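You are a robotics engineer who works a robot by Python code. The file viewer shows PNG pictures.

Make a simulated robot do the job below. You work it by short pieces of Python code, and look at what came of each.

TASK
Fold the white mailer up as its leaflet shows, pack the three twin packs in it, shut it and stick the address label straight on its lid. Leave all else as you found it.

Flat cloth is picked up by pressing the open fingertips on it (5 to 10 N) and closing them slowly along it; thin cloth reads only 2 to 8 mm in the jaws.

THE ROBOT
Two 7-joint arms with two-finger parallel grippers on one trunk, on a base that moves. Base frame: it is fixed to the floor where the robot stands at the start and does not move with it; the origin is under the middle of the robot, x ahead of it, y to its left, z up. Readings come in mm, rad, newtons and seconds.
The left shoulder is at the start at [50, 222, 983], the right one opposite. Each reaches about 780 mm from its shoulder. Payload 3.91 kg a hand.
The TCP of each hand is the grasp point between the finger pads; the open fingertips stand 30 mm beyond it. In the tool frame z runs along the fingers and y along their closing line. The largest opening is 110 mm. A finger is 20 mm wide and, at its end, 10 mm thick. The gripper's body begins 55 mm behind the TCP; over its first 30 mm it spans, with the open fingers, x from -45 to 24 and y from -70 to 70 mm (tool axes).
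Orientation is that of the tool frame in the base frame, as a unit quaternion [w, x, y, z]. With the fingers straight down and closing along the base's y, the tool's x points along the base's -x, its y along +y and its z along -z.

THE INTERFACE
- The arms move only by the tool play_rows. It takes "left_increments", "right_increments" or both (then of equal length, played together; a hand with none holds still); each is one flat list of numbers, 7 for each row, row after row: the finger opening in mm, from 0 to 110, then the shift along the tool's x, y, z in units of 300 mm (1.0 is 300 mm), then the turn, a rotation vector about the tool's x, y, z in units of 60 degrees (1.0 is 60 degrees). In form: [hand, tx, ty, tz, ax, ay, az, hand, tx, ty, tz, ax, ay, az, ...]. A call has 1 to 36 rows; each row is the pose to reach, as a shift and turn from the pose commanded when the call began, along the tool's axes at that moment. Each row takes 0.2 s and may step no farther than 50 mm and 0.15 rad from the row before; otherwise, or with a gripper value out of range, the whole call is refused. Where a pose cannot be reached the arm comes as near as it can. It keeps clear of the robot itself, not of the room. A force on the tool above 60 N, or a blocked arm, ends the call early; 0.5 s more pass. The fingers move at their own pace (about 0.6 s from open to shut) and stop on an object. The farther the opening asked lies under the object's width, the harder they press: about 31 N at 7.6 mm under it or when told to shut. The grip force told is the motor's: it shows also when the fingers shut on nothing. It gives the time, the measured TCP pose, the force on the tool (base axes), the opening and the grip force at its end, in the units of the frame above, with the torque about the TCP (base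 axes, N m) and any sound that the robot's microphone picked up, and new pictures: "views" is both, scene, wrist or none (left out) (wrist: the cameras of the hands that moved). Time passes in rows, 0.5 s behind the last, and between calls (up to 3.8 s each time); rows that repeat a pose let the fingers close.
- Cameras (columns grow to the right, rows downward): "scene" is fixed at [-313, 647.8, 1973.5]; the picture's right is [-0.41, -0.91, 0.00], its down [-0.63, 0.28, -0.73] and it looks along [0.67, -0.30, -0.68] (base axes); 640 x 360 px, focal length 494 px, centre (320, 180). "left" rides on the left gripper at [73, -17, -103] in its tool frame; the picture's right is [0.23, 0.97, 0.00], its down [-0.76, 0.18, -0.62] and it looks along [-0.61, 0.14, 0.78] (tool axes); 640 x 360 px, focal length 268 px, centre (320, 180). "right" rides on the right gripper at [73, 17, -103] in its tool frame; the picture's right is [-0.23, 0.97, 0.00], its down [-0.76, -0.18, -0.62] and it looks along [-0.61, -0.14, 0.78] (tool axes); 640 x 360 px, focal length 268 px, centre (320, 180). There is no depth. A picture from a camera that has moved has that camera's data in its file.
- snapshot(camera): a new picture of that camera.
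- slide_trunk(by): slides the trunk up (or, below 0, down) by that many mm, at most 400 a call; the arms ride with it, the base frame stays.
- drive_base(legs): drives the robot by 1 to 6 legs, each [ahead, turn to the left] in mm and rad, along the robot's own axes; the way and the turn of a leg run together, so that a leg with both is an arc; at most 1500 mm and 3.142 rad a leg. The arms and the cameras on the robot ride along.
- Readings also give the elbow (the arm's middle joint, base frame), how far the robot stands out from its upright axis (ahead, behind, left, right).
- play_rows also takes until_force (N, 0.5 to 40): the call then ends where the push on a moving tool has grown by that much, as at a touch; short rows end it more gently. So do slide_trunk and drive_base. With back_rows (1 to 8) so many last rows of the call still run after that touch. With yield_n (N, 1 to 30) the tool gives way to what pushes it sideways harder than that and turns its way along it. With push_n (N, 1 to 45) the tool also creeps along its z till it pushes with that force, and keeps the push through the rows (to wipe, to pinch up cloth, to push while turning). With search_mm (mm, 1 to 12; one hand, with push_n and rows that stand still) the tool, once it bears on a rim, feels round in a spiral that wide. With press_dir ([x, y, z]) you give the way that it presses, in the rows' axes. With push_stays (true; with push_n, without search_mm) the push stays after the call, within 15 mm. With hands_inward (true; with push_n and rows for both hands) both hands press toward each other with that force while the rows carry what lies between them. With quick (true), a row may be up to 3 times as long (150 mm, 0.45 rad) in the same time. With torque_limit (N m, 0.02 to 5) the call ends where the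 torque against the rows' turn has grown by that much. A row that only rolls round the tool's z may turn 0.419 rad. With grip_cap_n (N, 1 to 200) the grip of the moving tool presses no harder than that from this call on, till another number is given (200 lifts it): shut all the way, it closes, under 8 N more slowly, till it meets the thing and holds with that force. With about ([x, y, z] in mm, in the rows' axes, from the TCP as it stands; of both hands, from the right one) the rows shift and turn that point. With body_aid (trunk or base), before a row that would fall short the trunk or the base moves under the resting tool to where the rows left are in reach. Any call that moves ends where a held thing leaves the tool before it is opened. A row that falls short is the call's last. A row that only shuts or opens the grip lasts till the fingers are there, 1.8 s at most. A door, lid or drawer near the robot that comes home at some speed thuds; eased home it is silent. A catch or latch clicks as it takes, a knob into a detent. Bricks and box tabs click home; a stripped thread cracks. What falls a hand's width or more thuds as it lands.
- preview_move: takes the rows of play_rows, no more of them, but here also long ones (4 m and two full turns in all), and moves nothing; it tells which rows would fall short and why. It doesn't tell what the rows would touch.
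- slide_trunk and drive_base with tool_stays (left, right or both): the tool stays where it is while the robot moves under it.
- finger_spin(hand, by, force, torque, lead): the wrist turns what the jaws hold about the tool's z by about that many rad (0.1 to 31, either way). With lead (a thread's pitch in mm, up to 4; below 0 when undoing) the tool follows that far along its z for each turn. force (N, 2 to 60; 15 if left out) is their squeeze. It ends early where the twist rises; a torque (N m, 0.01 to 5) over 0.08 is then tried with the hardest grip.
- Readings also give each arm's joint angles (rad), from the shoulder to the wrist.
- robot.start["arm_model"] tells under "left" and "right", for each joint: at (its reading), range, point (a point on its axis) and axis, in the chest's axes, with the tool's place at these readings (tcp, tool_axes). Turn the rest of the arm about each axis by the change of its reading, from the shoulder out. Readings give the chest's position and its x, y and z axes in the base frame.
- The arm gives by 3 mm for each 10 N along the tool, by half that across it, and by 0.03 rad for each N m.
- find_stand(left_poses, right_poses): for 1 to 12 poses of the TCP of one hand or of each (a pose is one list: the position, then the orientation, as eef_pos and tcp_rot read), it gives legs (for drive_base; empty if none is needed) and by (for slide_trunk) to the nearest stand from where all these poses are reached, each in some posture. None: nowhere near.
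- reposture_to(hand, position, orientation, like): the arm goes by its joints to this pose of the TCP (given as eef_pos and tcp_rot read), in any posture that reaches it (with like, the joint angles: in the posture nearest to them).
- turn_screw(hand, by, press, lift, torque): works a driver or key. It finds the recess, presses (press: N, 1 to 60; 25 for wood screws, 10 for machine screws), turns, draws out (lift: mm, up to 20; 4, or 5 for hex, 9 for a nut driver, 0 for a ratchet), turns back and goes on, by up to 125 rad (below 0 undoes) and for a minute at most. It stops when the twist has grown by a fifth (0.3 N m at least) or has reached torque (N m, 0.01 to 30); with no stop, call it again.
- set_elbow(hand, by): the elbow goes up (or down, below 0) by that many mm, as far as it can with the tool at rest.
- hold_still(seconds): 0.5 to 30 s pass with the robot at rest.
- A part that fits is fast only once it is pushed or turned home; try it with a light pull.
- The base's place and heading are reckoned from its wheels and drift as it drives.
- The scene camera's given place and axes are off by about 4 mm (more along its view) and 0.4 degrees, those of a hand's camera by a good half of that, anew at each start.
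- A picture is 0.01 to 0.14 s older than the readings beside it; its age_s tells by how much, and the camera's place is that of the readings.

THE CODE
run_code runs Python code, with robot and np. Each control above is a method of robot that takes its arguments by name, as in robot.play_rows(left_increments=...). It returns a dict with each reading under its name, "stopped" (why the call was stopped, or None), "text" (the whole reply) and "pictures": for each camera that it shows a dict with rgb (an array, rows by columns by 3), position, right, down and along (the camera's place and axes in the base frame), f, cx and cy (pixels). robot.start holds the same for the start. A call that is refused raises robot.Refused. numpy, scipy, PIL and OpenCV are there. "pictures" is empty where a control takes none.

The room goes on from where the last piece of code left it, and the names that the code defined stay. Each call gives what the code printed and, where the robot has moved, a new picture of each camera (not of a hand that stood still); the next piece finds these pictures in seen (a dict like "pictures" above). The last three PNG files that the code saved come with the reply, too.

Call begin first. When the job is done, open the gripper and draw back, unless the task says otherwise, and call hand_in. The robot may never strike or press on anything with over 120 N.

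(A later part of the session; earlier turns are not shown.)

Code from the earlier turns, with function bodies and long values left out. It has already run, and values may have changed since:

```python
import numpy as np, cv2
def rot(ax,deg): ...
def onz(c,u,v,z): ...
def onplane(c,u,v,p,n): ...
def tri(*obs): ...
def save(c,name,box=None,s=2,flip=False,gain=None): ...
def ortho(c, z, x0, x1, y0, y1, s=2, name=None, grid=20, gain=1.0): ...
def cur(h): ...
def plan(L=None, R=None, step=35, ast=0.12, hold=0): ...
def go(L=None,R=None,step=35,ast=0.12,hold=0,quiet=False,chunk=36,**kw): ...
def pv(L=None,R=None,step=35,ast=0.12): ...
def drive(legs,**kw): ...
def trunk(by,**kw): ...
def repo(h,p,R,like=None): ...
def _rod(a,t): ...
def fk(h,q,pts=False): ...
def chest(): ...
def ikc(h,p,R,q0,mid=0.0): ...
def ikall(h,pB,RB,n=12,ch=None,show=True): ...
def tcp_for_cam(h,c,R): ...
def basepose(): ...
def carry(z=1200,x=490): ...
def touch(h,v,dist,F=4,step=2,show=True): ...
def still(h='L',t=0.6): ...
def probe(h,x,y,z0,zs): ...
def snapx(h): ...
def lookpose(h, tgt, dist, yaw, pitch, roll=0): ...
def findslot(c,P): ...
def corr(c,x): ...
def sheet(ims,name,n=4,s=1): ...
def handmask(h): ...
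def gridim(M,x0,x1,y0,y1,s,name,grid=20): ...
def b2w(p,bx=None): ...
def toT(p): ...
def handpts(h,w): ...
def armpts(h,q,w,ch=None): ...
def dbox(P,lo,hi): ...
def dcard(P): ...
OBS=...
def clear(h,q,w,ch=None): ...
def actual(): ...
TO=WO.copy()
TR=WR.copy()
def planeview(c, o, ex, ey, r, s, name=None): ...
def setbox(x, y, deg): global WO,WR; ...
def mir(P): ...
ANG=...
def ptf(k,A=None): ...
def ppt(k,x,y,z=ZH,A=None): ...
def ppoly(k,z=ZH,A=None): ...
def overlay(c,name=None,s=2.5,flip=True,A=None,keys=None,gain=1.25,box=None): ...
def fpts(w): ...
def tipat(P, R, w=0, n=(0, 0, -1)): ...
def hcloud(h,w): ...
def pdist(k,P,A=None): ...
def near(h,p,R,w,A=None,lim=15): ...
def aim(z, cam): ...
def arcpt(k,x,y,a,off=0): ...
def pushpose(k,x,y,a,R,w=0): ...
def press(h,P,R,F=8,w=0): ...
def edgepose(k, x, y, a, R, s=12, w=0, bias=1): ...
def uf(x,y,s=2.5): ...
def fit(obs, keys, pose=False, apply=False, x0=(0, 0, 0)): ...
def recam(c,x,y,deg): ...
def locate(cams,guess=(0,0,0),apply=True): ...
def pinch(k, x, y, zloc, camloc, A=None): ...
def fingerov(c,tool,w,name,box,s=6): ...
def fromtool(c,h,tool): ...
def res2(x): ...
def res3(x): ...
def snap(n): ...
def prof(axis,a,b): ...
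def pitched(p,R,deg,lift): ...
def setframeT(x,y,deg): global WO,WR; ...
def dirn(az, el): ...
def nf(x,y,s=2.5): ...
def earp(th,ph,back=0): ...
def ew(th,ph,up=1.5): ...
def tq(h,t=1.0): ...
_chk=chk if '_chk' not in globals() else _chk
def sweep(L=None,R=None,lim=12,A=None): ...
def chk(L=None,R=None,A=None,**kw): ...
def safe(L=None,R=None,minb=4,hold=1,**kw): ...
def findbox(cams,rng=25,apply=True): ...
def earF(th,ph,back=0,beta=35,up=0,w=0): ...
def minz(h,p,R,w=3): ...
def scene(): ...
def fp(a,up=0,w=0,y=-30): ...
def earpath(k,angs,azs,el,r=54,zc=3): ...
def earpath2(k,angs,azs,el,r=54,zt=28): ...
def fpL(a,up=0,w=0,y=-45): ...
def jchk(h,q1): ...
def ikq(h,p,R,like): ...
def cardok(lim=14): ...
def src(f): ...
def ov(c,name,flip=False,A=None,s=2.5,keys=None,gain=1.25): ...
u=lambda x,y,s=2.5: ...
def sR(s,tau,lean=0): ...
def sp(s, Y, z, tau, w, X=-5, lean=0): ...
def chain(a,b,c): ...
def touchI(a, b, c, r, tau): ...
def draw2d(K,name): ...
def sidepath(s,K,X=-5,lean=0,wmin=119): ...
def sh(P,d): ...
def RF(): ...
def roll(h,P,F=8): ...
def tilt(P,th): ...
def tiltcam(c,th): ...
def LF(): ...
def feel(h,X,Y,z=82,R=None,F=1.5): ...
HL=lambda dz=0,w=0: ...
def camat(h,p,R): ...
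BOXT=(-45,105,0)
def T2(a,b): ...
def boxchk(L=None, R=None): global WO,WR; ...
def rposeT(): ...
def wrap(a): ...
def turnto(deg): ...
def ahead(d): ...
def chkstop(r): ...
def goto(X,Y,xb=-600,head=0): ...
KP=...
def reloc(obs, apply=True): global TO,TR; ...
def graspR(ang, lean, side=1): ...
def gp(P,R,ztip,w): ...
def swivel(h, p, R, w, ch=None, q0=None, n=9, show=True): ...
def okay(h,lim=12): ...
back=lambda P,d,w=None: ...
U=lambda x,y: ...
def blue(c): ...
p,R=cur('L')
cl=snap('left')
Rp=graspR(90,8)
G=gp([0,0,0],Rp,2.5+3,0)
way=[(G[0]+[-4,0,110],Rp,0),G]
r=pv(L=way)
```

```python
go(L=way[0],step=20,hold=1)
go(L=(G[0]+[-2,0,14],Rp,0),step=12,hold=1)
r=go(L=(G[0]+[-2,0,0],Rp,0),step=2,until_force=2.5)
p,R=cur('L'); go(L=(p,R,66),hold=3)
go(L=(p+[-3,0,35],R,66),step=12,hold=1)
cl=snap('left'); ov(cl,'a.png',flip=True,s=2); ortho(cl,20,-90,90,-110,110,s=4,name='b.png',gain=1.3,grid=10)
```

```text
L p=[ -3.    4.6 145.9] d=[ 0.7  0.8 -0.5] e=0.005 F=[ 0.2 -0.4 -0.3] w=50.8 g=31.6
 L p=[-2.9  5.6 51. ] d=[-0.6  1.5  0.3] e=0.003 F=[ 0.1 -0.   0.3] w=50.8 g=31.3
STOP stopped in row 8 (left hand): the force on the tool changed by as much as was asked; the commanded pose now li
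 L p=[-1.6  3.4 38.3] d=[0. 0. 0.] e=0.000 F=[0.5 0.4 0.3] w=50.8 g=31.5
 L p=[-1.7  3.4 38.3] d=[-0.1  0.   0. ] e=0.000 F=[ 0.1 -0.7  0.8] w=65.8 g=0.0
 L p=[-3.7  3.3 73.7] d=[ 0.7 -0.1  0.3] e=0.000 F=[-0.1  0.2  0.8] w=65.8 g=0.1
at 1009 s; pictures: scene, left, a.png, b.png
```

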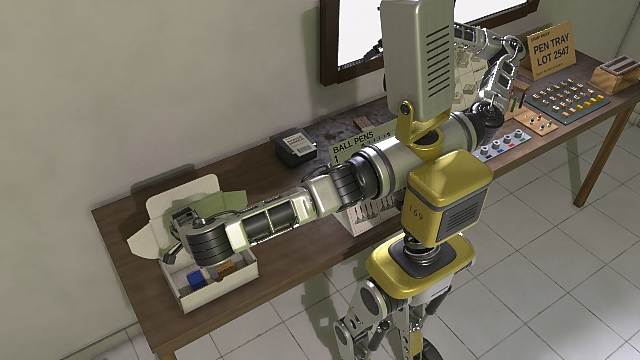

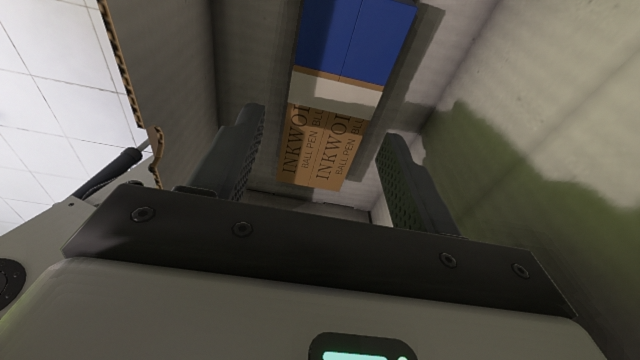

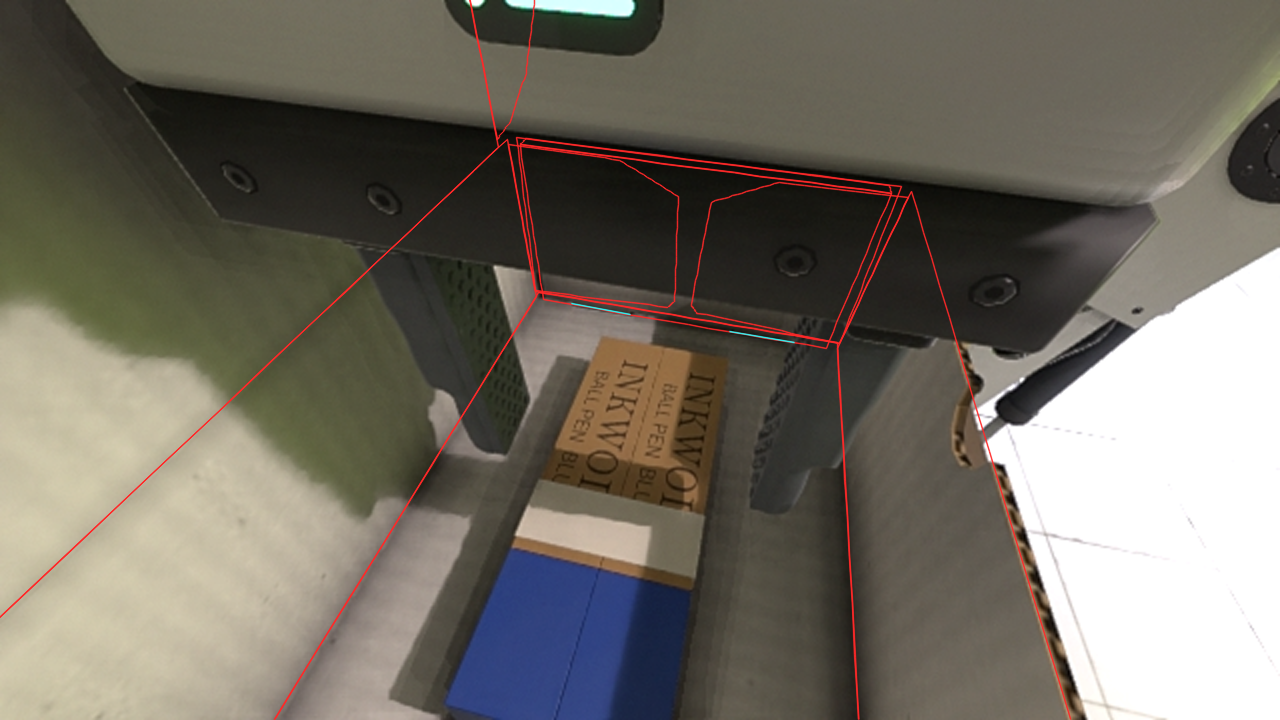

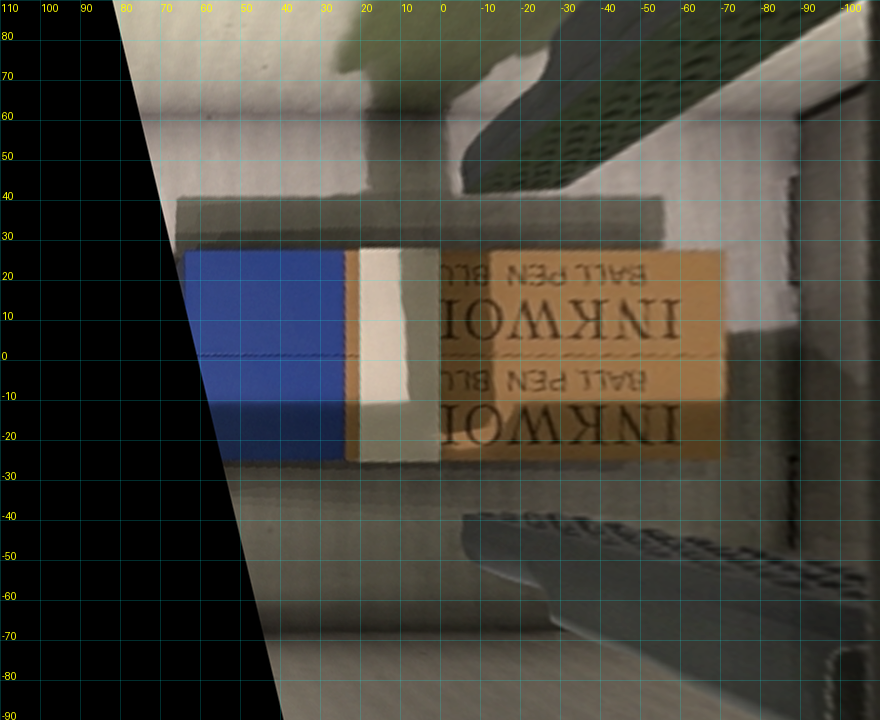

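```python
Rq=aim([0.1,-0.05,-1],[0,1,0])
T=lambda X,z:(tipat([X,-3.5,z],Rq,0),Rq,0)
way=[T(-44,45),T(-44,8),T(2,8)]
m=chk(L=way)
go(L=way[0],step=12,hold=3)
r=go(L=way[1],step=8,hold=1,until_force=3)
if not r['stopped']:
    r=go(L=way[2],step=4,hold=1,until_force=3)
go(L=[T(-8,8),T(-25,50)],step=10,hold=1)
go(L=(np.array([-25,10,110]),Rp,80),step=15,hold=2)
cl=snap('left'); ov(cl,'a.png',flip=True,s=2)
```

```text
6 rows {'Lmg': (0.61, 1), 'LtableF': (8.0, 3), 'Llid': (-1.0, 5), 'Lboxb': (-39.0, 0), 'Lwings': (-1.0, 5)}
  q L [0.67, 1.54, -1.38, 1.71, 1.46, -0.77, -1.38]
  box: {'L F:f': (11, 0.64), 'L base:f': (5, 0.64), 'L F:BODY': (6, 0.91)}
 L p=[-46.8  -2.3  75.4] d=[ 0.1 -0.2 -0.6] e=0.001 F=[-0.4  0.3 -0.8] w=0.0 g=24.0
 L p=[-47.2  -0.8  38.4] d=[-0.2  0.8 -0.6] e=0.003 F=[ 0.  -0.4 -0.6] w=0.0 g=24.6
 L p=[-0.6 -3.1 40.1] d=[ 0.3 -0.8  0.6] e=0.001 F=[0.  0.3 0.3] w=0.0 g=24.2
 L p=[-28.6  -3.2  81.6] d=[-0.4 -0.9  0.2] e=0.001 F=[-0.5  0.1  0.1] w=0.0 g=24.1
 L p=[-25.2  10.6 110. ] d=[-0.1  0.4  0. ] e=0.006 F=[-0.   0.5  0.8] w=80.1 g=0.0
at 1018 s; pictures: scene, left, a.png
```

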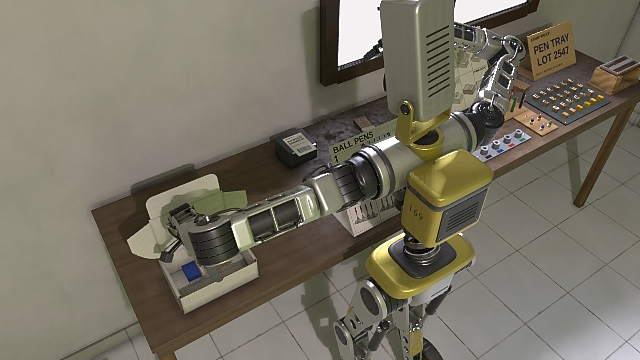

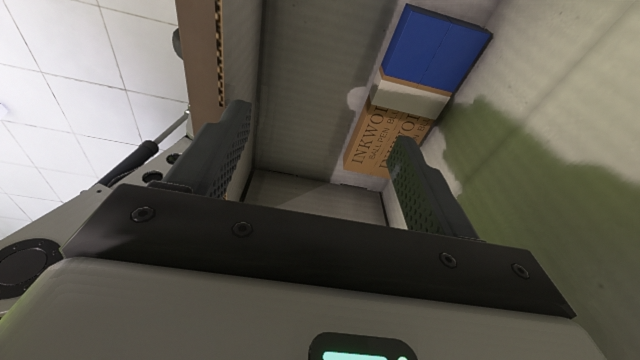

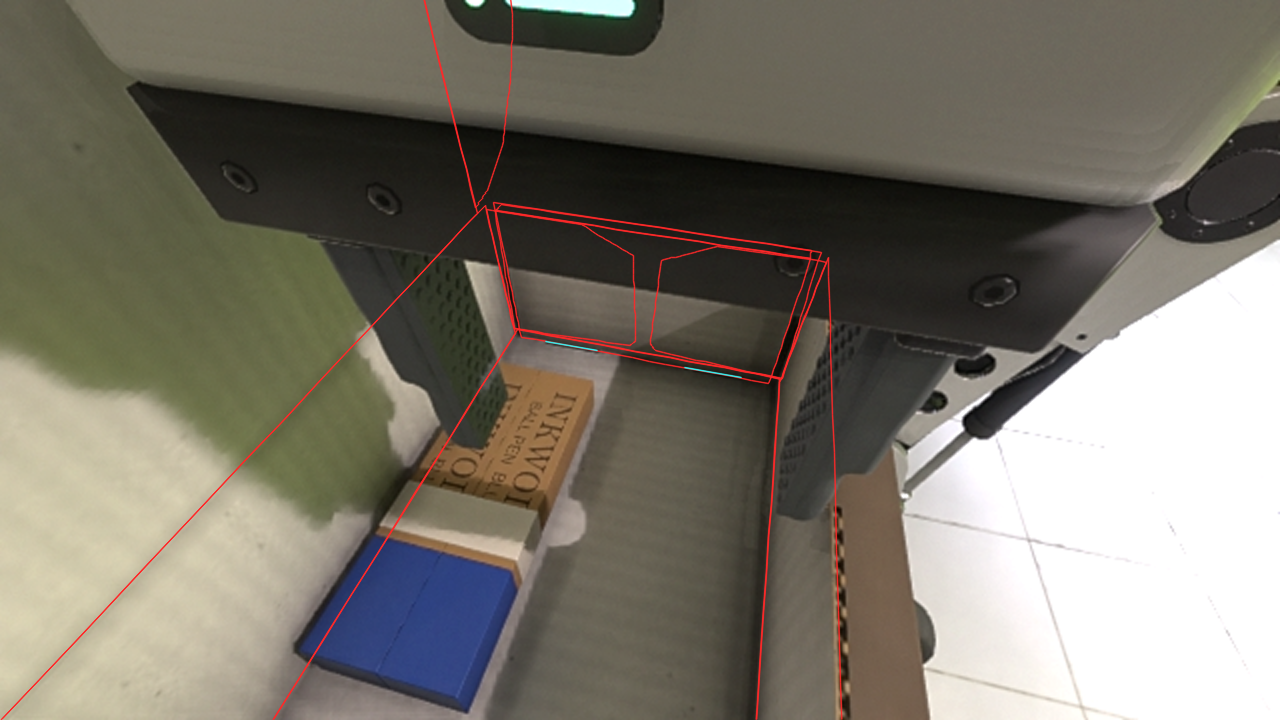

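```python
BOXT=(-42,104,0); setframeT(0,0,0)
way=[(np.array([-85,110,200]),graspR(90,0),110),(np.array([-80,20,300]),aim([0.2,0,-1],[-1,1,0]),110),(np.array([20,-120,420]),aim([0.7,0,-1],[-1,0,0]),110)]
m=_chk(L=way); boxchk(L=way); r=pv(L=way)
if 'every row' in r['text']:
    go(L=way[0],step=25); okay('L',5); go(L=way[1:]); okay('L',5)
way=[(np.array([90,-740,400]),aim([0.1,-0.1,-1],[-1,0.3,0]),110)]
m=_chk(R=way); r=pv(R=way)
if 'every row' in r['text']: go(R=way,hold=2); okay('R')
c1=snap('right'); save(c1,'a.png',s=2.5,flip=True)
```

```text
18 rows {'Lmg': (0.11, 14), 'Llid': (24.0, 0), 'Lboxb': (27.0, 0), 'Lwings': (24.0, 0)}
  q L [1.32, 1.14, -0.63, 2.37, 1.43, -1.89, 1.05]
  box: {'L F:f': 11}
18 rows: every row is in reach
 L p=[-85.1 111.1 199.5] d=[-0.   0.7 -0.4] e=0.006 F=[-0.8  1.1  0.4] w=109.9 g=0.1
  clear {'lid': 34, 'wings': 36} el [-352.  129.  494.]
 L p=[  19.3 -117.8  420.1] d=[-0.5  1.6  0.1] e=0.005 F=[-0.2 -0.4 -0.4] w=109.9 g=0.1
  clear {} el [-166.  110.  416.]
7 rows {'Rmg': (0.12, 6)}
  q R [1.92, 1.1, -1.51, 1.67, 1.63, -1.89, 0.85]
7 rows: every row is in reach
 R p=[  89.5 -739.9  400. ] d=[-0.3  0.1  0. ] e=0.005 F=[-0.1  0.1  0.2] w=110.0 g=0.0
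  clear {} el [-156. -860.  470.]
at 1024 s; pictures: scene, right, left, a.png
```

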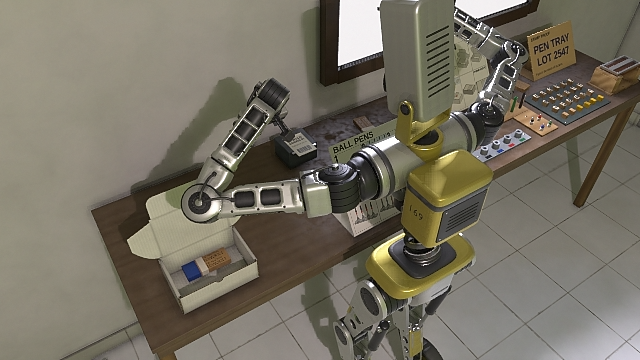

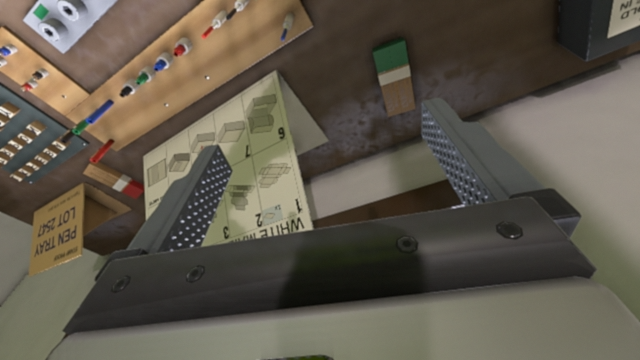

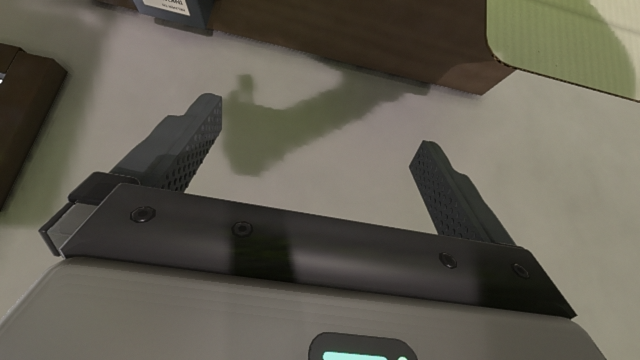

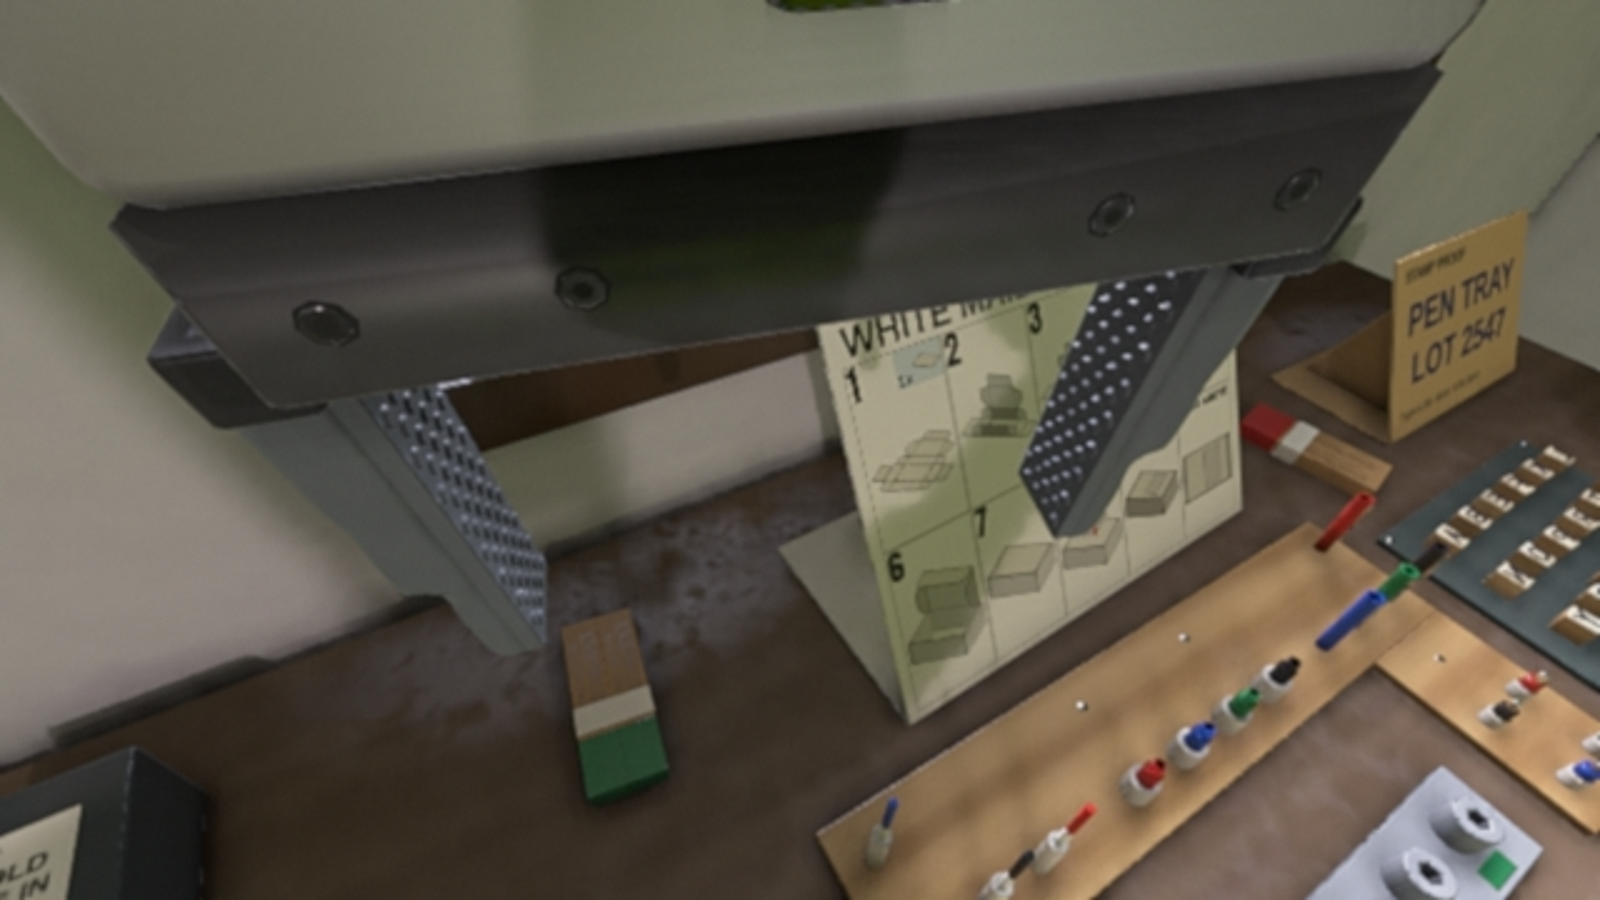

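```python
way=[(np.array([0,-950,380]),aim([0.25,-0.1,-1],[-1,0.15,0]),110)]
m=_chk(R=way); r=pv(R=way)
if 'every row' in r['text']: go(R=way,hold=2); okay('R')
c2=snap('right'); save(c2,'a.png',s=2.5,flip=True)
```

```text
7 rows {'Rmg': (0.08, 0)}
  q R [1.82, 1.63, -1.37, 1.59, 1.48, -1.77, 0.07]
7 rows: every row is in reach
 R p=[  -0.4 -949.3  378.8] d=[-0.3  0.5 -0.8] e=0.003 F=[0.3 0.4 0.3] w=110.0 g=0.0
  clear {} el [-307. -900.  440.]
at 1026 s; pictures: scene, right, a.png
```

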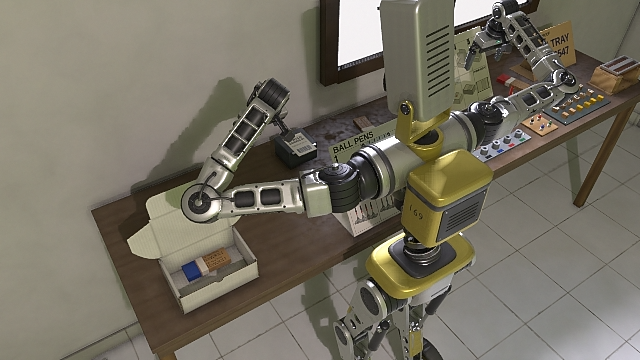

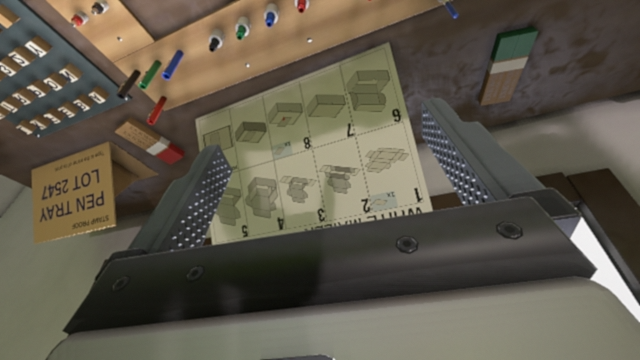

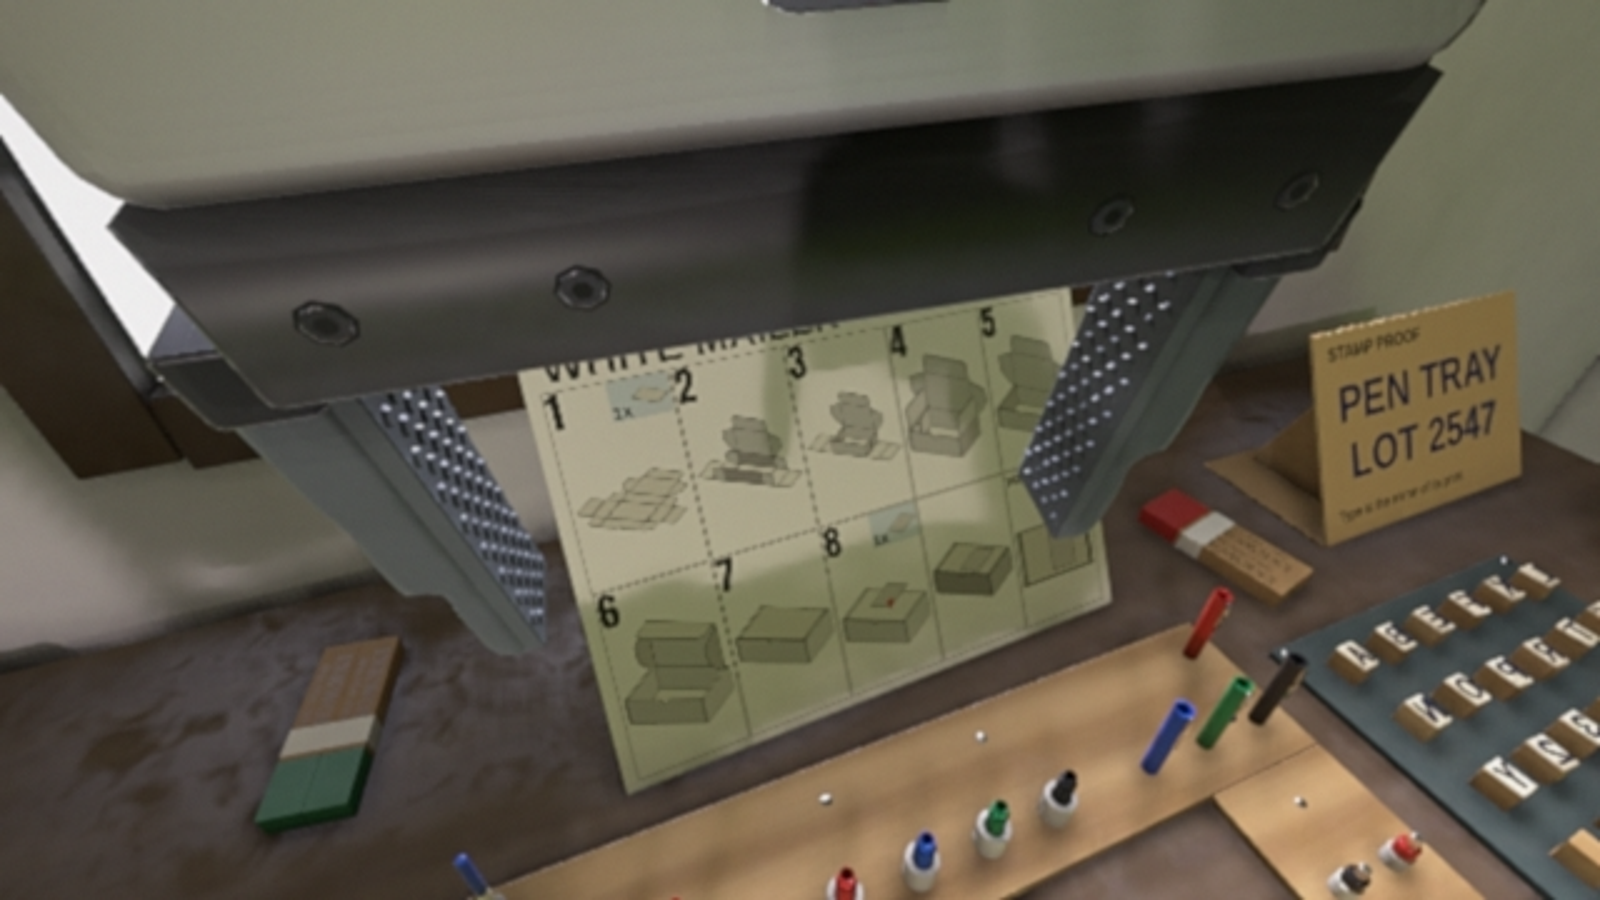

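```python
def T2(a,b): 
    P,e=tri((c1,*uf(*a)),(c2,*uf(*b))); return P.round().tolist(),e
for n,a,b in (('leaf BL',(912,724),(630,797)),('leaf BR',(1243,510),(1112,601)),('leaf "1"',(852,385),(555,412)),('refill blue top',(891,803),(461,858)),('red pen top',(1366,500),(1222,595)),('red pen foot',(1322,546),(1192,655)),
  ('blue pen top',(1374,598),(1183,709)),('black pen top',(1440,549),(1296,661)),('black grip',(1290,664),(1068,778)),('sign BL',(1393,441),(1328,543)),('sign TL',(1395,258),(1310,335)),('sign TR',(1527,213),(1516,293)),('sign foot back',(1272,378),(1205,467)),
  ('red c1',(1241,421),(1141,508)),('red c2',(1262,404),(1172,489)),('red c3',(1391,467),(1313,570)),('green c1',(561,628),(322,646)),('green c2',(627,609),(401,637)),('board BL',(817,834),(500,884)),('stampboard',(1378,541),(1268,657))):
    print(n,T2(a,b))
print('leaf foot back',onz(c1,*uf(779,549),2),'red refill top', [onz(c1,*uf(1089,810),z).round() for z in (100,130)],'foot',onz(c1,*uf(1043,865),8))
print('window corner',onplane(c2,*uf(82,478),[420,0,0],[1,0,0]))
ortho(c1,17,180,380,-780,-600,s=4,name='a.png',gain=1.3,grid=10)
ortho(c2,17,60,320,-1540,-1280,s=3,name='b.png',gain=1.3,grid=20)
```

```text
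leaf BL ([155.0, -888.0, 9.0], [0.7, 0.7])
leaf BR ([169.0, -1302.0, 13.0], [0.5, 0.5])
leaf "1" ([286.0, -897.0, 231.0], [0.2, 0.2])
refill blue top ([98.0, -812.0, 111.0], [1.0, 1.0])
red pen top ([102.0, -1317.0, 85.0], [0.6, 0.6])
red pen foot ([102.0, -1321.0, 16.0], [1.5, 1.5])
blue pen top ([43.0, -1220.0, 83.0], [0.1, 0.1])
black pen top ([43.0, -1318.0, 83.0], [0.1, 0.1])
black grip ([44.0, -1142.0, 54.0], [0.2, 0.2])
sign BL ([151.0, -1540.0, 16.0], [0.8, 0.8])
sign TL ([256.0, -1551.0, 181.0], [1.4, 1.4])
sign TR ([252.0, -1855.0, 174.0], [0.6, 0.6])
sign foot back ([289.0, -1542.0, 7.0], [1.6, 1.6])
red c1 ([247.0, -1404.0, 24.0], [1.3, 1.3])
red c2 ([253.0, -1447.0, 30.0], [0.0, 0.0])
red c3 ([129.0, -1489.0, 20.0], [0.1, 0.1])
green c1 ([344.0, -687.0, 28.0], [1.2, 1.2])
green c2 ([345.0, -739.0, 16.0], [0.7, 0.7])
board BL ([138.0, -798.0, -16.0], [5.6, 5.6])
stampboard ([80.0, -1378.0, 14.0], [1.7, 1.7])
leaf foot back [ 348.7 -882.2    2. ] red refill top [array([  43., -908.,  100.]), array([  41., -892.,  130.])] foot [  40.6 -907.4    8. ]
window corner [ 420.  -584.6  168.9]
at 1026 s; pictures: a.png, b.png
```

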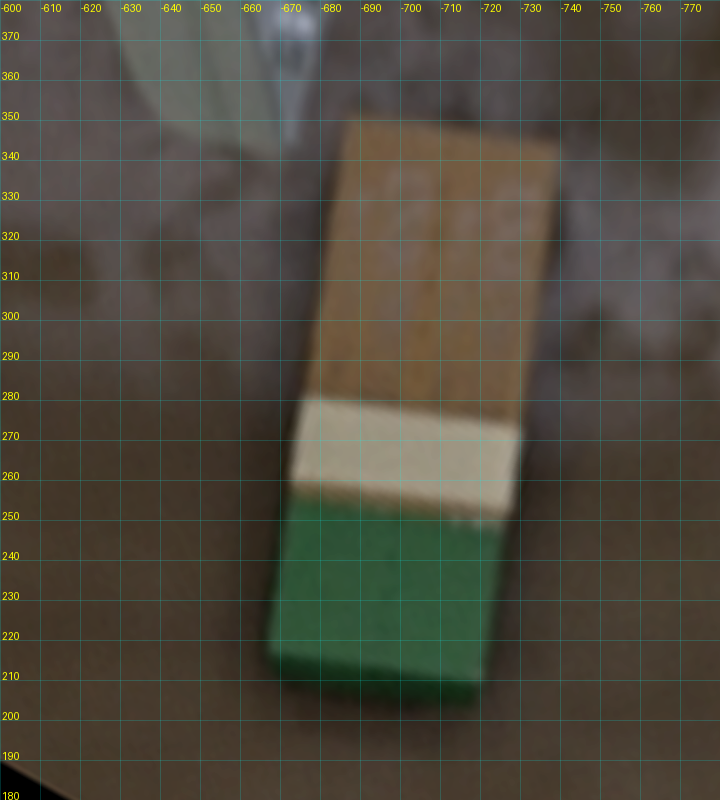

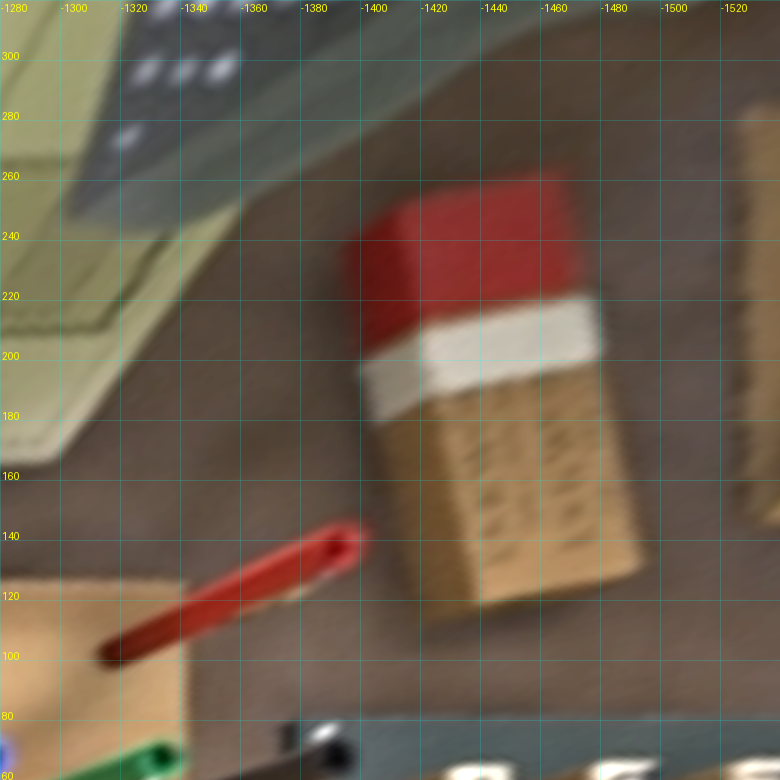

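```python
for k in ('leaf',): OBS.pop(k,None)
OBS['pens']=([25,-1340,0],[115,-795,118]); OBS['parts']=([-150,-2100,0],[130,-790,70])
OBS['leaf0']=([150,-1310,0],[355,-880,70]); OBS['leaf1']=([190,-1310,70],[355,-880,170]); OBS['leaf2']=([245,-1310,170],[325,-880,265])
OBS['sign0']=([145,-1860,0],[295,-1530,70]); OBS['sign1']=([185,-1860,70],[295,-1535,185]); OBS['window']=([405,-2000,165],[440,-580,1200])
cp,cR=chest(); ch0=toT(cp); print(ch0,rposeT())
def chestat(X,Y,Z,head=0): return (TO+TR@np.array([X,Y,Z],float),TR@rot('z',head))
GR=lambda lean,off=0:gp([280-off*0.989,-703+off*0.15,0],graspR(-8.6,lean,-1),2.5,72)
RDP=lambda lean,off=0:gp([191-off*0.98,-1453-off*0.19,0],graspR(11,lean,-1),2.5,72)
for lean,off,Y,Z in ((25,15,-680,340),(25,15,-720,340),(35,15,-720,340),(14,25,-680,340)):
    print('green',lean,off,Y,Z); swivel('R',*GR(lean,off),ch=chestat(-340,Y,Z),q0=[1.1,0.2,-1.5,1.0,1.3,-1.0,1.4],n=5)
for lean,Y,Z in ((12,-1620,380),(12,-1560,380)):
    print('red',lean,Y,Z); swivel('L',*RDP(lean),ch=chestat(-350,Y,Z),q0=[1.1,0.4,-1.5,1.3,1.3,-1.2,1.2],n=5)
```

```text
[-351.3 -378.4  435.1] [-353.1 -380.    -0.5]
green 25 15 -680 340
  el [   1. -845.  372.] mg 0.03 {'card': 39, 'table': 72, 'pens': 72, 'parts': 73} [1.74, -0.15, -2.54, 1.02, 1.84, -0.72, 1.32]
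  el [   8. -887.  327.] mg 0.41 {'card': 47, 'table': 72, 'pens': 72, 'parts': 73} [1.56, 0.01, -2.11, 1.02, 1.39, -0.96, 1.34]
  el [  -2. -907.  263.] mg 0.48 {'card': 45, 'table': 72, 'pens': 66, 'parts': 73} [1.31, 0.08, -1.61, 1.02, 0.96, -1.21, 1.22]
  el [ -26. -892.  201.] mg 0.43 {'card': 26, 'table': 72, 'pens': 31, 'parts': 65} [1.06, 0.03, -1.11, 1.02, 0.54, -1.4, 1.01]
  el [ -60. -845.  159.] mg 0.25 {'card': -8, 'table': 72, 'pens': 11, 'parts': 23} [0.85, -0.15, -0.61, 1.02, 0.06, -1.48, 0.74]
green 25 15 -720 340
  el [  -6. -853.  356.] mg 0.03 {'card': 33, 'table': 72, 'pens': 72, 'parts': 73} [1.68, -0.26, -2.54, 0.86, 1.92, -0.77, 1.27]
  el [   3. -887.  320.] mg 0.27 {'card': 44, 'table': 72, 'pens': 72, 'parts': 73} [1.54, -0.13, -2.12, 0.86, 1.46, -0.97, 1.31]
  el [  -4. -905.  264.] mg 0.34 {'card': 44, 'table': 72, 'pens': 67, 'parts': 73} [1.32, -0.06, -1.62, 0.86, 0.98, -1.2, 1.21]
  el [ -25. -893.  211.] mg 0.30 {'card': 28, 'table': 72, 'pens': 40, 'parts': 73} [1.09, -0.1, -1.12, 0.86, 0.52, -1.36, 1.03]
  el [ -56. -855.  177.] mg 0.14 {'card': -1, 'table': 72, 'pens': 23, 'parts': 41} [0.9, -0.26, -0.62, 0.86, 0.03, -1.43, 0.79]
green 35 15 -720 340
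  el [  -6. -855.  363.] mg 0.03 {'card': 25, 'table': 49, 'pens': 57, 'parts': 59} [1.71, -0.26, -2.54, 1.03, 1.52, -0.73, 1.67]
  el [   4. -893.  326.] mg 0.29 {'card': 33, 'table': 49, 'pens': 57, 'parts': 59} [1.56, -0.11, -2.18, 1.03, 1.19, -0.94, 1.6]
  el [  -4. -919.  258.] mg 0.39 {'card': 32, 'table': 49, 'pens': 53, 'parts': 59} [1.3, -0.01, -1.68, 1.03, 0.77, -1.18, 1.42]
  el [ -33. -909.  193.] mg 0.35 {'card': 13, 'table': 49, 'pens': 27, 'parts': 57} [1.03, -0.05, -1.18, 1.03, 0.34, -1.34, 1.17]
  el [ -74. -865.  149.] mg 0.18 {'card': -19, 'table': 49, 'pens': 5, 'parts': 13} [0.79, -0.22, -0.68, 1.03, -0.12, -1.37, 0.86]
green 14 25 -680 340
  el [   2. -843.  357.] mg 0.07 {'card': 43, 'parts': 79} [1.68, -0.16, -2.5, 0.84, 2.15, -0.87, 0.99]
  el [   6. -878.  314.] mg 0.38 {'card': 49, 'parts': 79} [1.51, -0.02, -2.0, 0.84, 1.59, -1.09, 1.07]
  el [  -3. -888.  261.] mg 0.42 {'card': 46, 'pens': 76, 'parts': 79} [1.3, 0.02, -1.5, 0.84, 1.12, -1.3, 1.02]
  el [ -22. -871.  213.] mg 0.35 {'card': 25, 'pens': 40, 'parts': 77} [1.09, -0.05, -1.0, 0.84, 0.64, -1.48, 0.87]
  el [ -46. -830.  184.] mg 0.19 {'card': -8, 'pens': 31, 'parts': 48} [0.94, -0.21, -0.5, 0.84, 0.14, -1.57, 0.66]
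red 12 -1620 380
  el [  -12. -1330.   421.] mg 0.03 {'pens': 56, 'parts': 16, 'leaf0': 74, 'leaf1': 69, 'sign0': 13, 'sign1': 16} [1.77, 0.27, -2.54, 1.36, 1.81, -0.66, 1.18]
  el [  -28. -1278.   358.] mg 0.51 {'pens': 56, 'parts': 16, 'leaf0': 74, 'leaf1': 69, 'sign0': 13, 'sign1': 16} [1.53, 0.47, -2.06, 1.36, 1.42, -0.98, 1.19]
  el [  -50. -1263.   289.] mg 0.76 {'pens': 56, 'parts': 16, 'leaf0': 74, 'leaf1': 69, 'sign0': 13, 'sign1': 16} [1.22, 0.54, -1.56, 1.36, 1.11, -1.25, 1.1]
  el [  -77. -1280.   221.] mg 0.53 {'pens': 56, 'parts': 16, 'leaf0': 74, 'leaf1': 69, 'sign0': 13, 'sign1': 16} [0.92, 0.46, -1.06, 1.36, 0.8, -1.48, 0.93]
  el [ -106. -1337.   162.] mg 0.34 {'pens': 41, 'parts': 16, 'leaf0': 74, 'leaf1': 69, 'sign0': 13, 'sign1': 16} [0.67, 0.24, -0.56, 1.36, 0.4, -1.67, 0.66]
red 12 -1560 380
  el [   -5. -1315.   416.] mg 0.05 {'pens': 56, 'parts': 16, 'leaf0': 74, 'leaf1': 69, 'sign0': 13, 'sign1': 16} [1.75, 0.12, -2.51, 1.29, 1.86, -0.7, 1.25]
  el [  -14. -1260.   349.] mg 0.55 {'pens': 56, 'parts': 16, 'leaf0': 74, 'leaf1': 69, 'sign0': 13, 'sign1': 16} [1.49, 0.32, -2.01, 1.29, 1.4, -1.03, 1.27]
  el [  -36. -1246.   276.] mg 0.70 {'pens': 56, 'parts': 16, 'leaf0': 74, 'leaf1': 69, 'sign0': 13, 'sign1': 16} [1.19, 0.38, -1.51, 1.29, 1.06, -1.31, 1.17]
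  el [  -67. -1269.   207.] mg 0.47 {'pens': 50, 'parts': 16, 'leaf0': 74, 'leaf1': 69, 'sign0': 13, 'sign1': 16} [0.9, 0.29, -1.01, 1.29, 0.69, -1.54, 0.97]
  el [ -103. -1333.   156.] mg 0.31 {'pens': 36, 'parts': 16, 'leaf0': 74, 'leaf1': 69, 'sign0': 13, 'sign1': 16} [0.66, 0.05, -0.51, 1.29, 0.23, -1.69, 0.66]
at 1026 s; pictures: none, as the robot has not moved
```

```python
carry(1230,450); actual()
KP.update(signBL=(151,-1540,16),signTL=(256,-1551,181),redpen=(102,-1317,85),blackpen=(43,-1318,83),bluepen=(43,-1220,83),leafBR=(169,-1302,13),leafBL=(155,-888,9),refill=(98,-812,111))
goto(-450,-1590)
Rlook=aim([0.15,0,-1],[-1,0,0])
way=[(np.array([40,-1420,300]),Rlook,110)]
m=_chk(L=way); r=pv(L=way)
go(L=way,hold=2); okay('L')
c1=snap('left'); save(c1,'a.png',s=2.5,flip=True)
```

```text
L p=[  99.  -154.7  450.4] d=[ 0.1 -0.7  0.3] e=0.006 F=[ 0.1 -0.1 -0.2] w=109.9 g=0.1
 R p=[  95.4 -612.9  448.4] d=[ 0.3  0.6 -1.1] e=0.003 F=[ 1.5 -0.5 -0.5] w=110.0 g=0.0
L {} [1.471, 0.956, -0.855, 2.189, 1.154, -1.775, 1.002] elbow [-114.9   81.8  430.8]
R {} [1.852, 1.087, -1.312, 2.192, 1.276, -1.55, 1.082] elbow [-158.  -859.1  483.3]
at [ -454.4 -1598.7    -2.9] 1047.1
6 rows {'Lmg': (0.23, 0)}
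  q L [1.45, 0.77, -1.24, 1.74, 1.4, -1.75, 0.97]
6 rows: every row is in reach
 L p=[   40.4 -1420.8   299.2] d=[ 0.3 -0.5 -0.6] e=0.002 F=[-0.9  0.2  0.6] w=109.9 g=0.1
  clear {} el [ -154. -1204.   392.]
at 1049 s; pictures: scene, right, left, a.png
```

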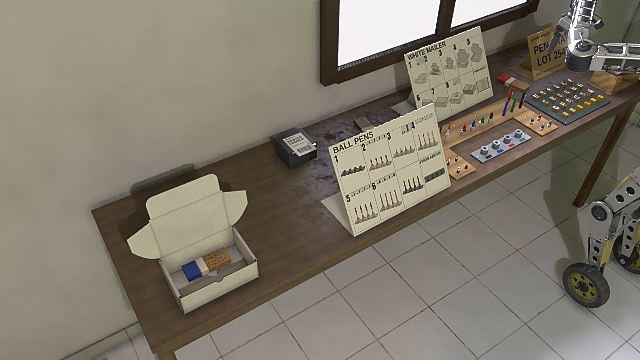

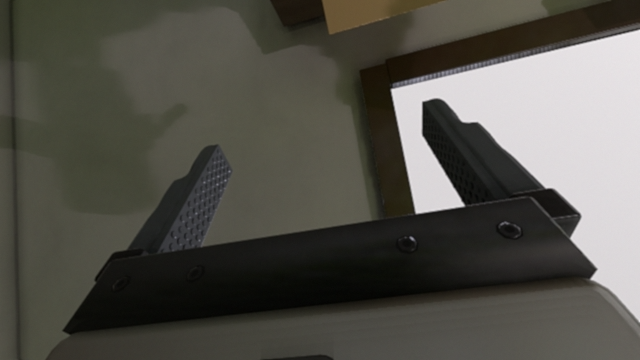

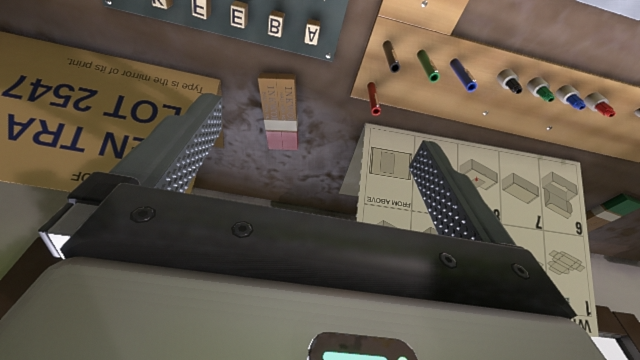

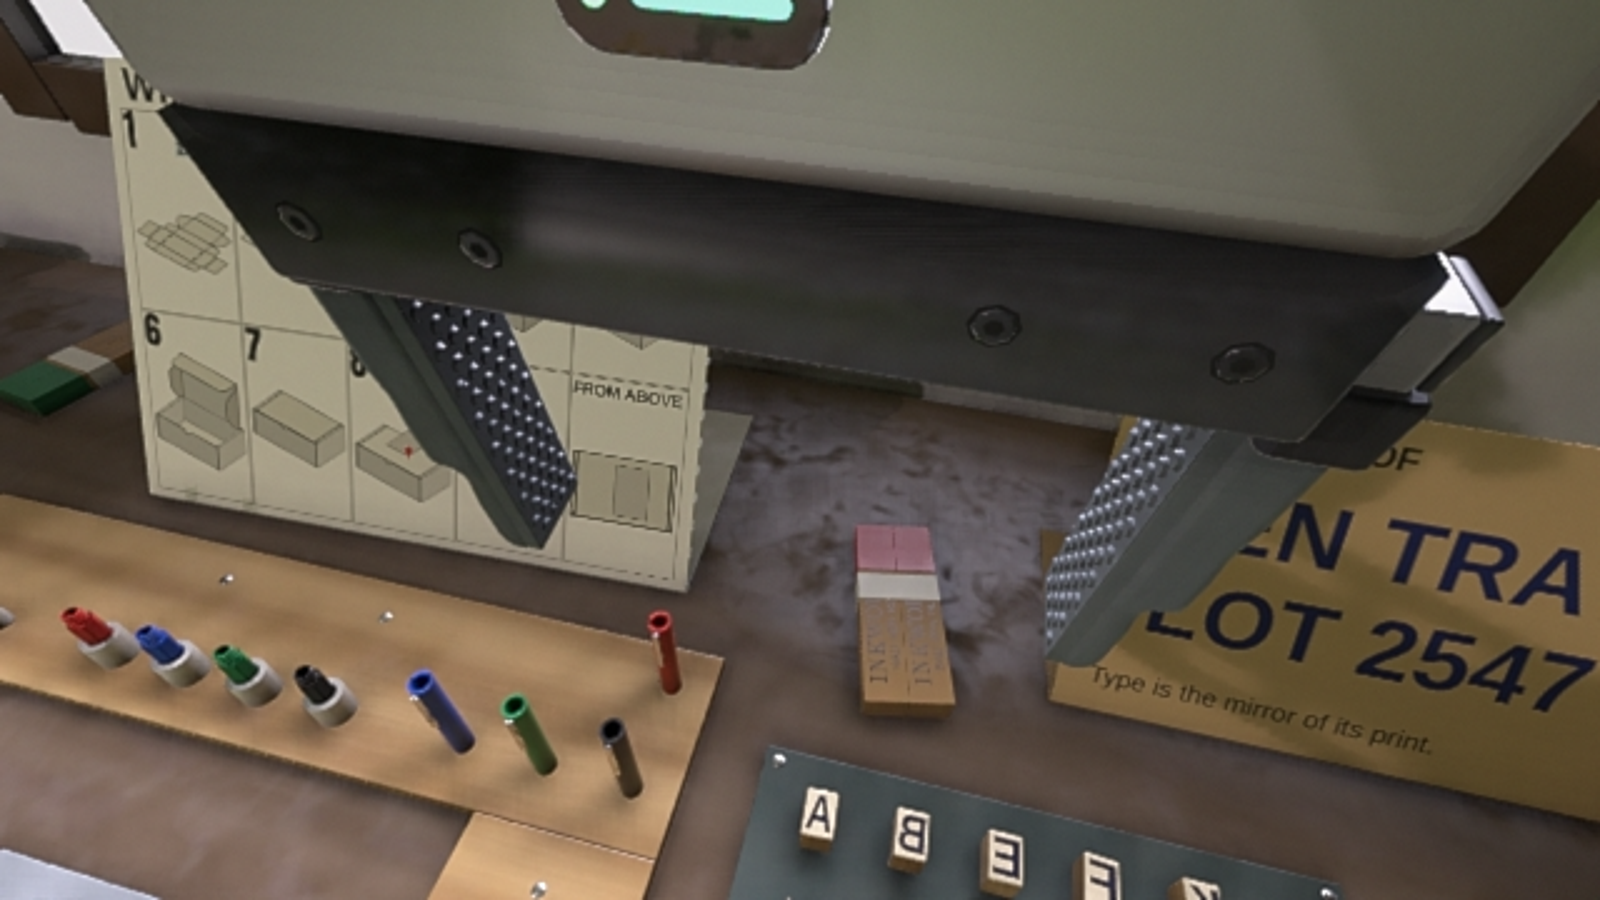

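```python
x=reloc([(c1,uf(152,492),KP['leafBL']),(c1,uf(688,590),KP['leafBR']),(c1,uf(660,620),KP['redpen']),(c1,uf(612,729),KP['blackpen']),(c1,uf(421,681),KP['bluepen']),(c1,uf(1050,702),KP['signBL'])])
c1=snap('left'); print('sign BL',onz(c1,*uf(1050,702),3),'leaf BR',onz(c1,*uf(688,590),3))
ortho(c1,17,80,300,-1560,-1360,s=4,name='a.png',gain=1.3,grid=10)
print('table edge?',rposeT())
cs=scene(); save(cs,'b.png',box=(440,60,640,320),s=4)
```

```text
shift [34.5, -13.81, -0.36] res [-1.2, -0.0, 0.6, -0.2, 1.2, 0.0, 0.6, -0.8, 0.3, -0.3, -2.1, 2.2]
robot [ -478.3 -1587.9    -2.5]
sign BL [  154.3 -1540.7     3. ] leaf BR [  176.  -1299.6     3. ]
table edge? [ -478.3 -1587.9    -2.5]
at 1049 s; pictures: a.png, b.png
```

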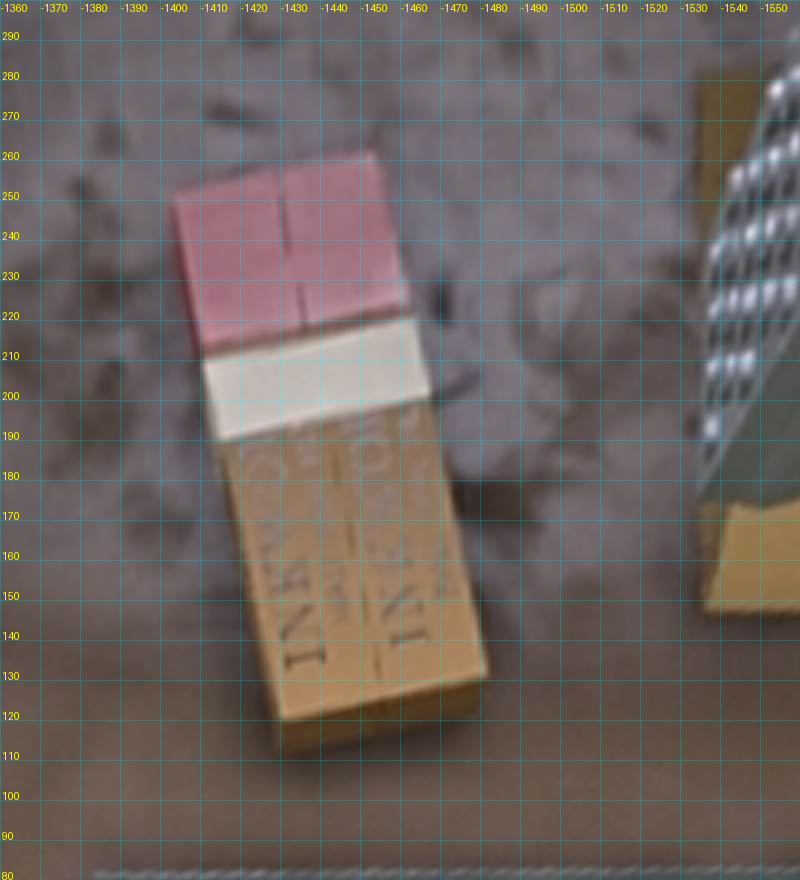

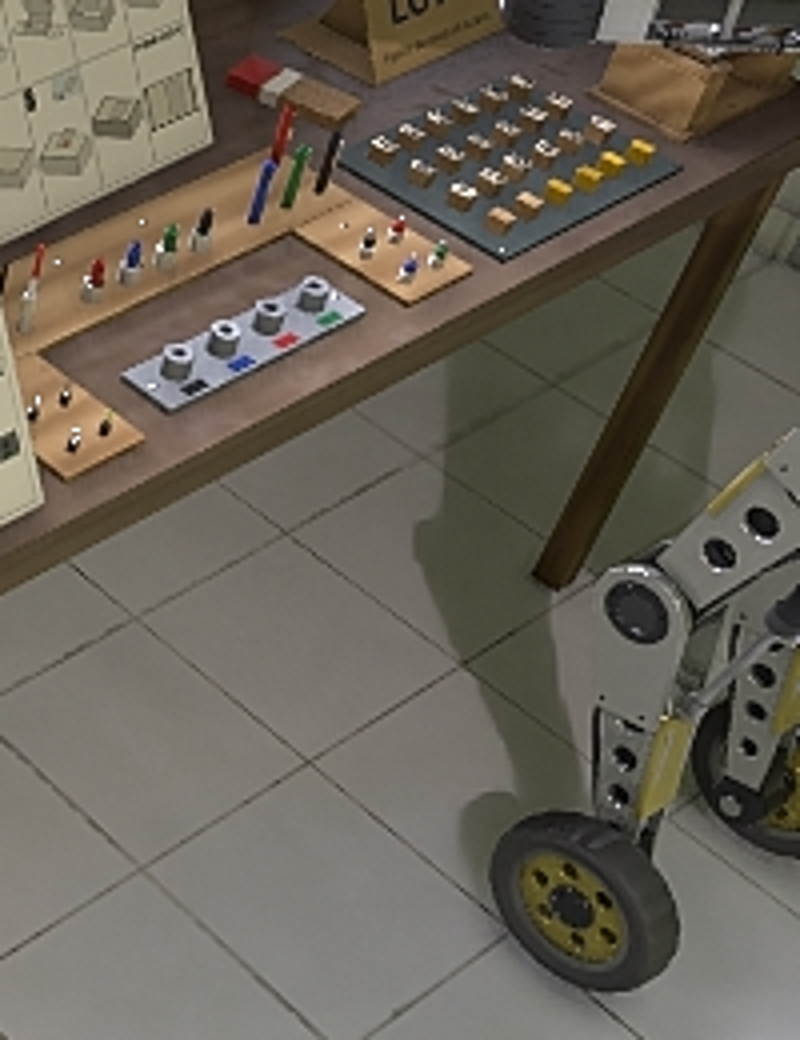

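```python
S=lambda x,y:(440+x/4,60+y/4)
sb=onz(cs,*S(376,82),3); off=np.array([154,-1540.7,3])-sb; print('offset',off)
print('leg foot',onz(cs,*S(556,586),-780)+off,'edge',onz(cs,*S(400,380),0)+off,onz(cs,*S(760,170),0)+off)
print('leg top',onplane(cs,*S(745,205),np.array([-125,0,0])-off,[1,0,0])+off)
print('left wheel contact',onz(cs,*S(575,975),-780)+off,'knee',onplane(cs,*S(640,608),np.array([0,-1588+235,0])-off,[0,1,0])+off)
```

```text
offset [33.7  9.1  0. ]
leg foot [ -129.7 -1916.8  -780. ] edge [ -206.3 -1139.8     0. ] [ -183.5 -1747.8     0. ]
leg top [ -125.  -1912.5  -142.1]
left wheel contact [ -536.6 -1395.   -780. ] knee [ -418.2 -1353.   -244.9]
at 1049 s; pictures: none, as the robot has not moved
```

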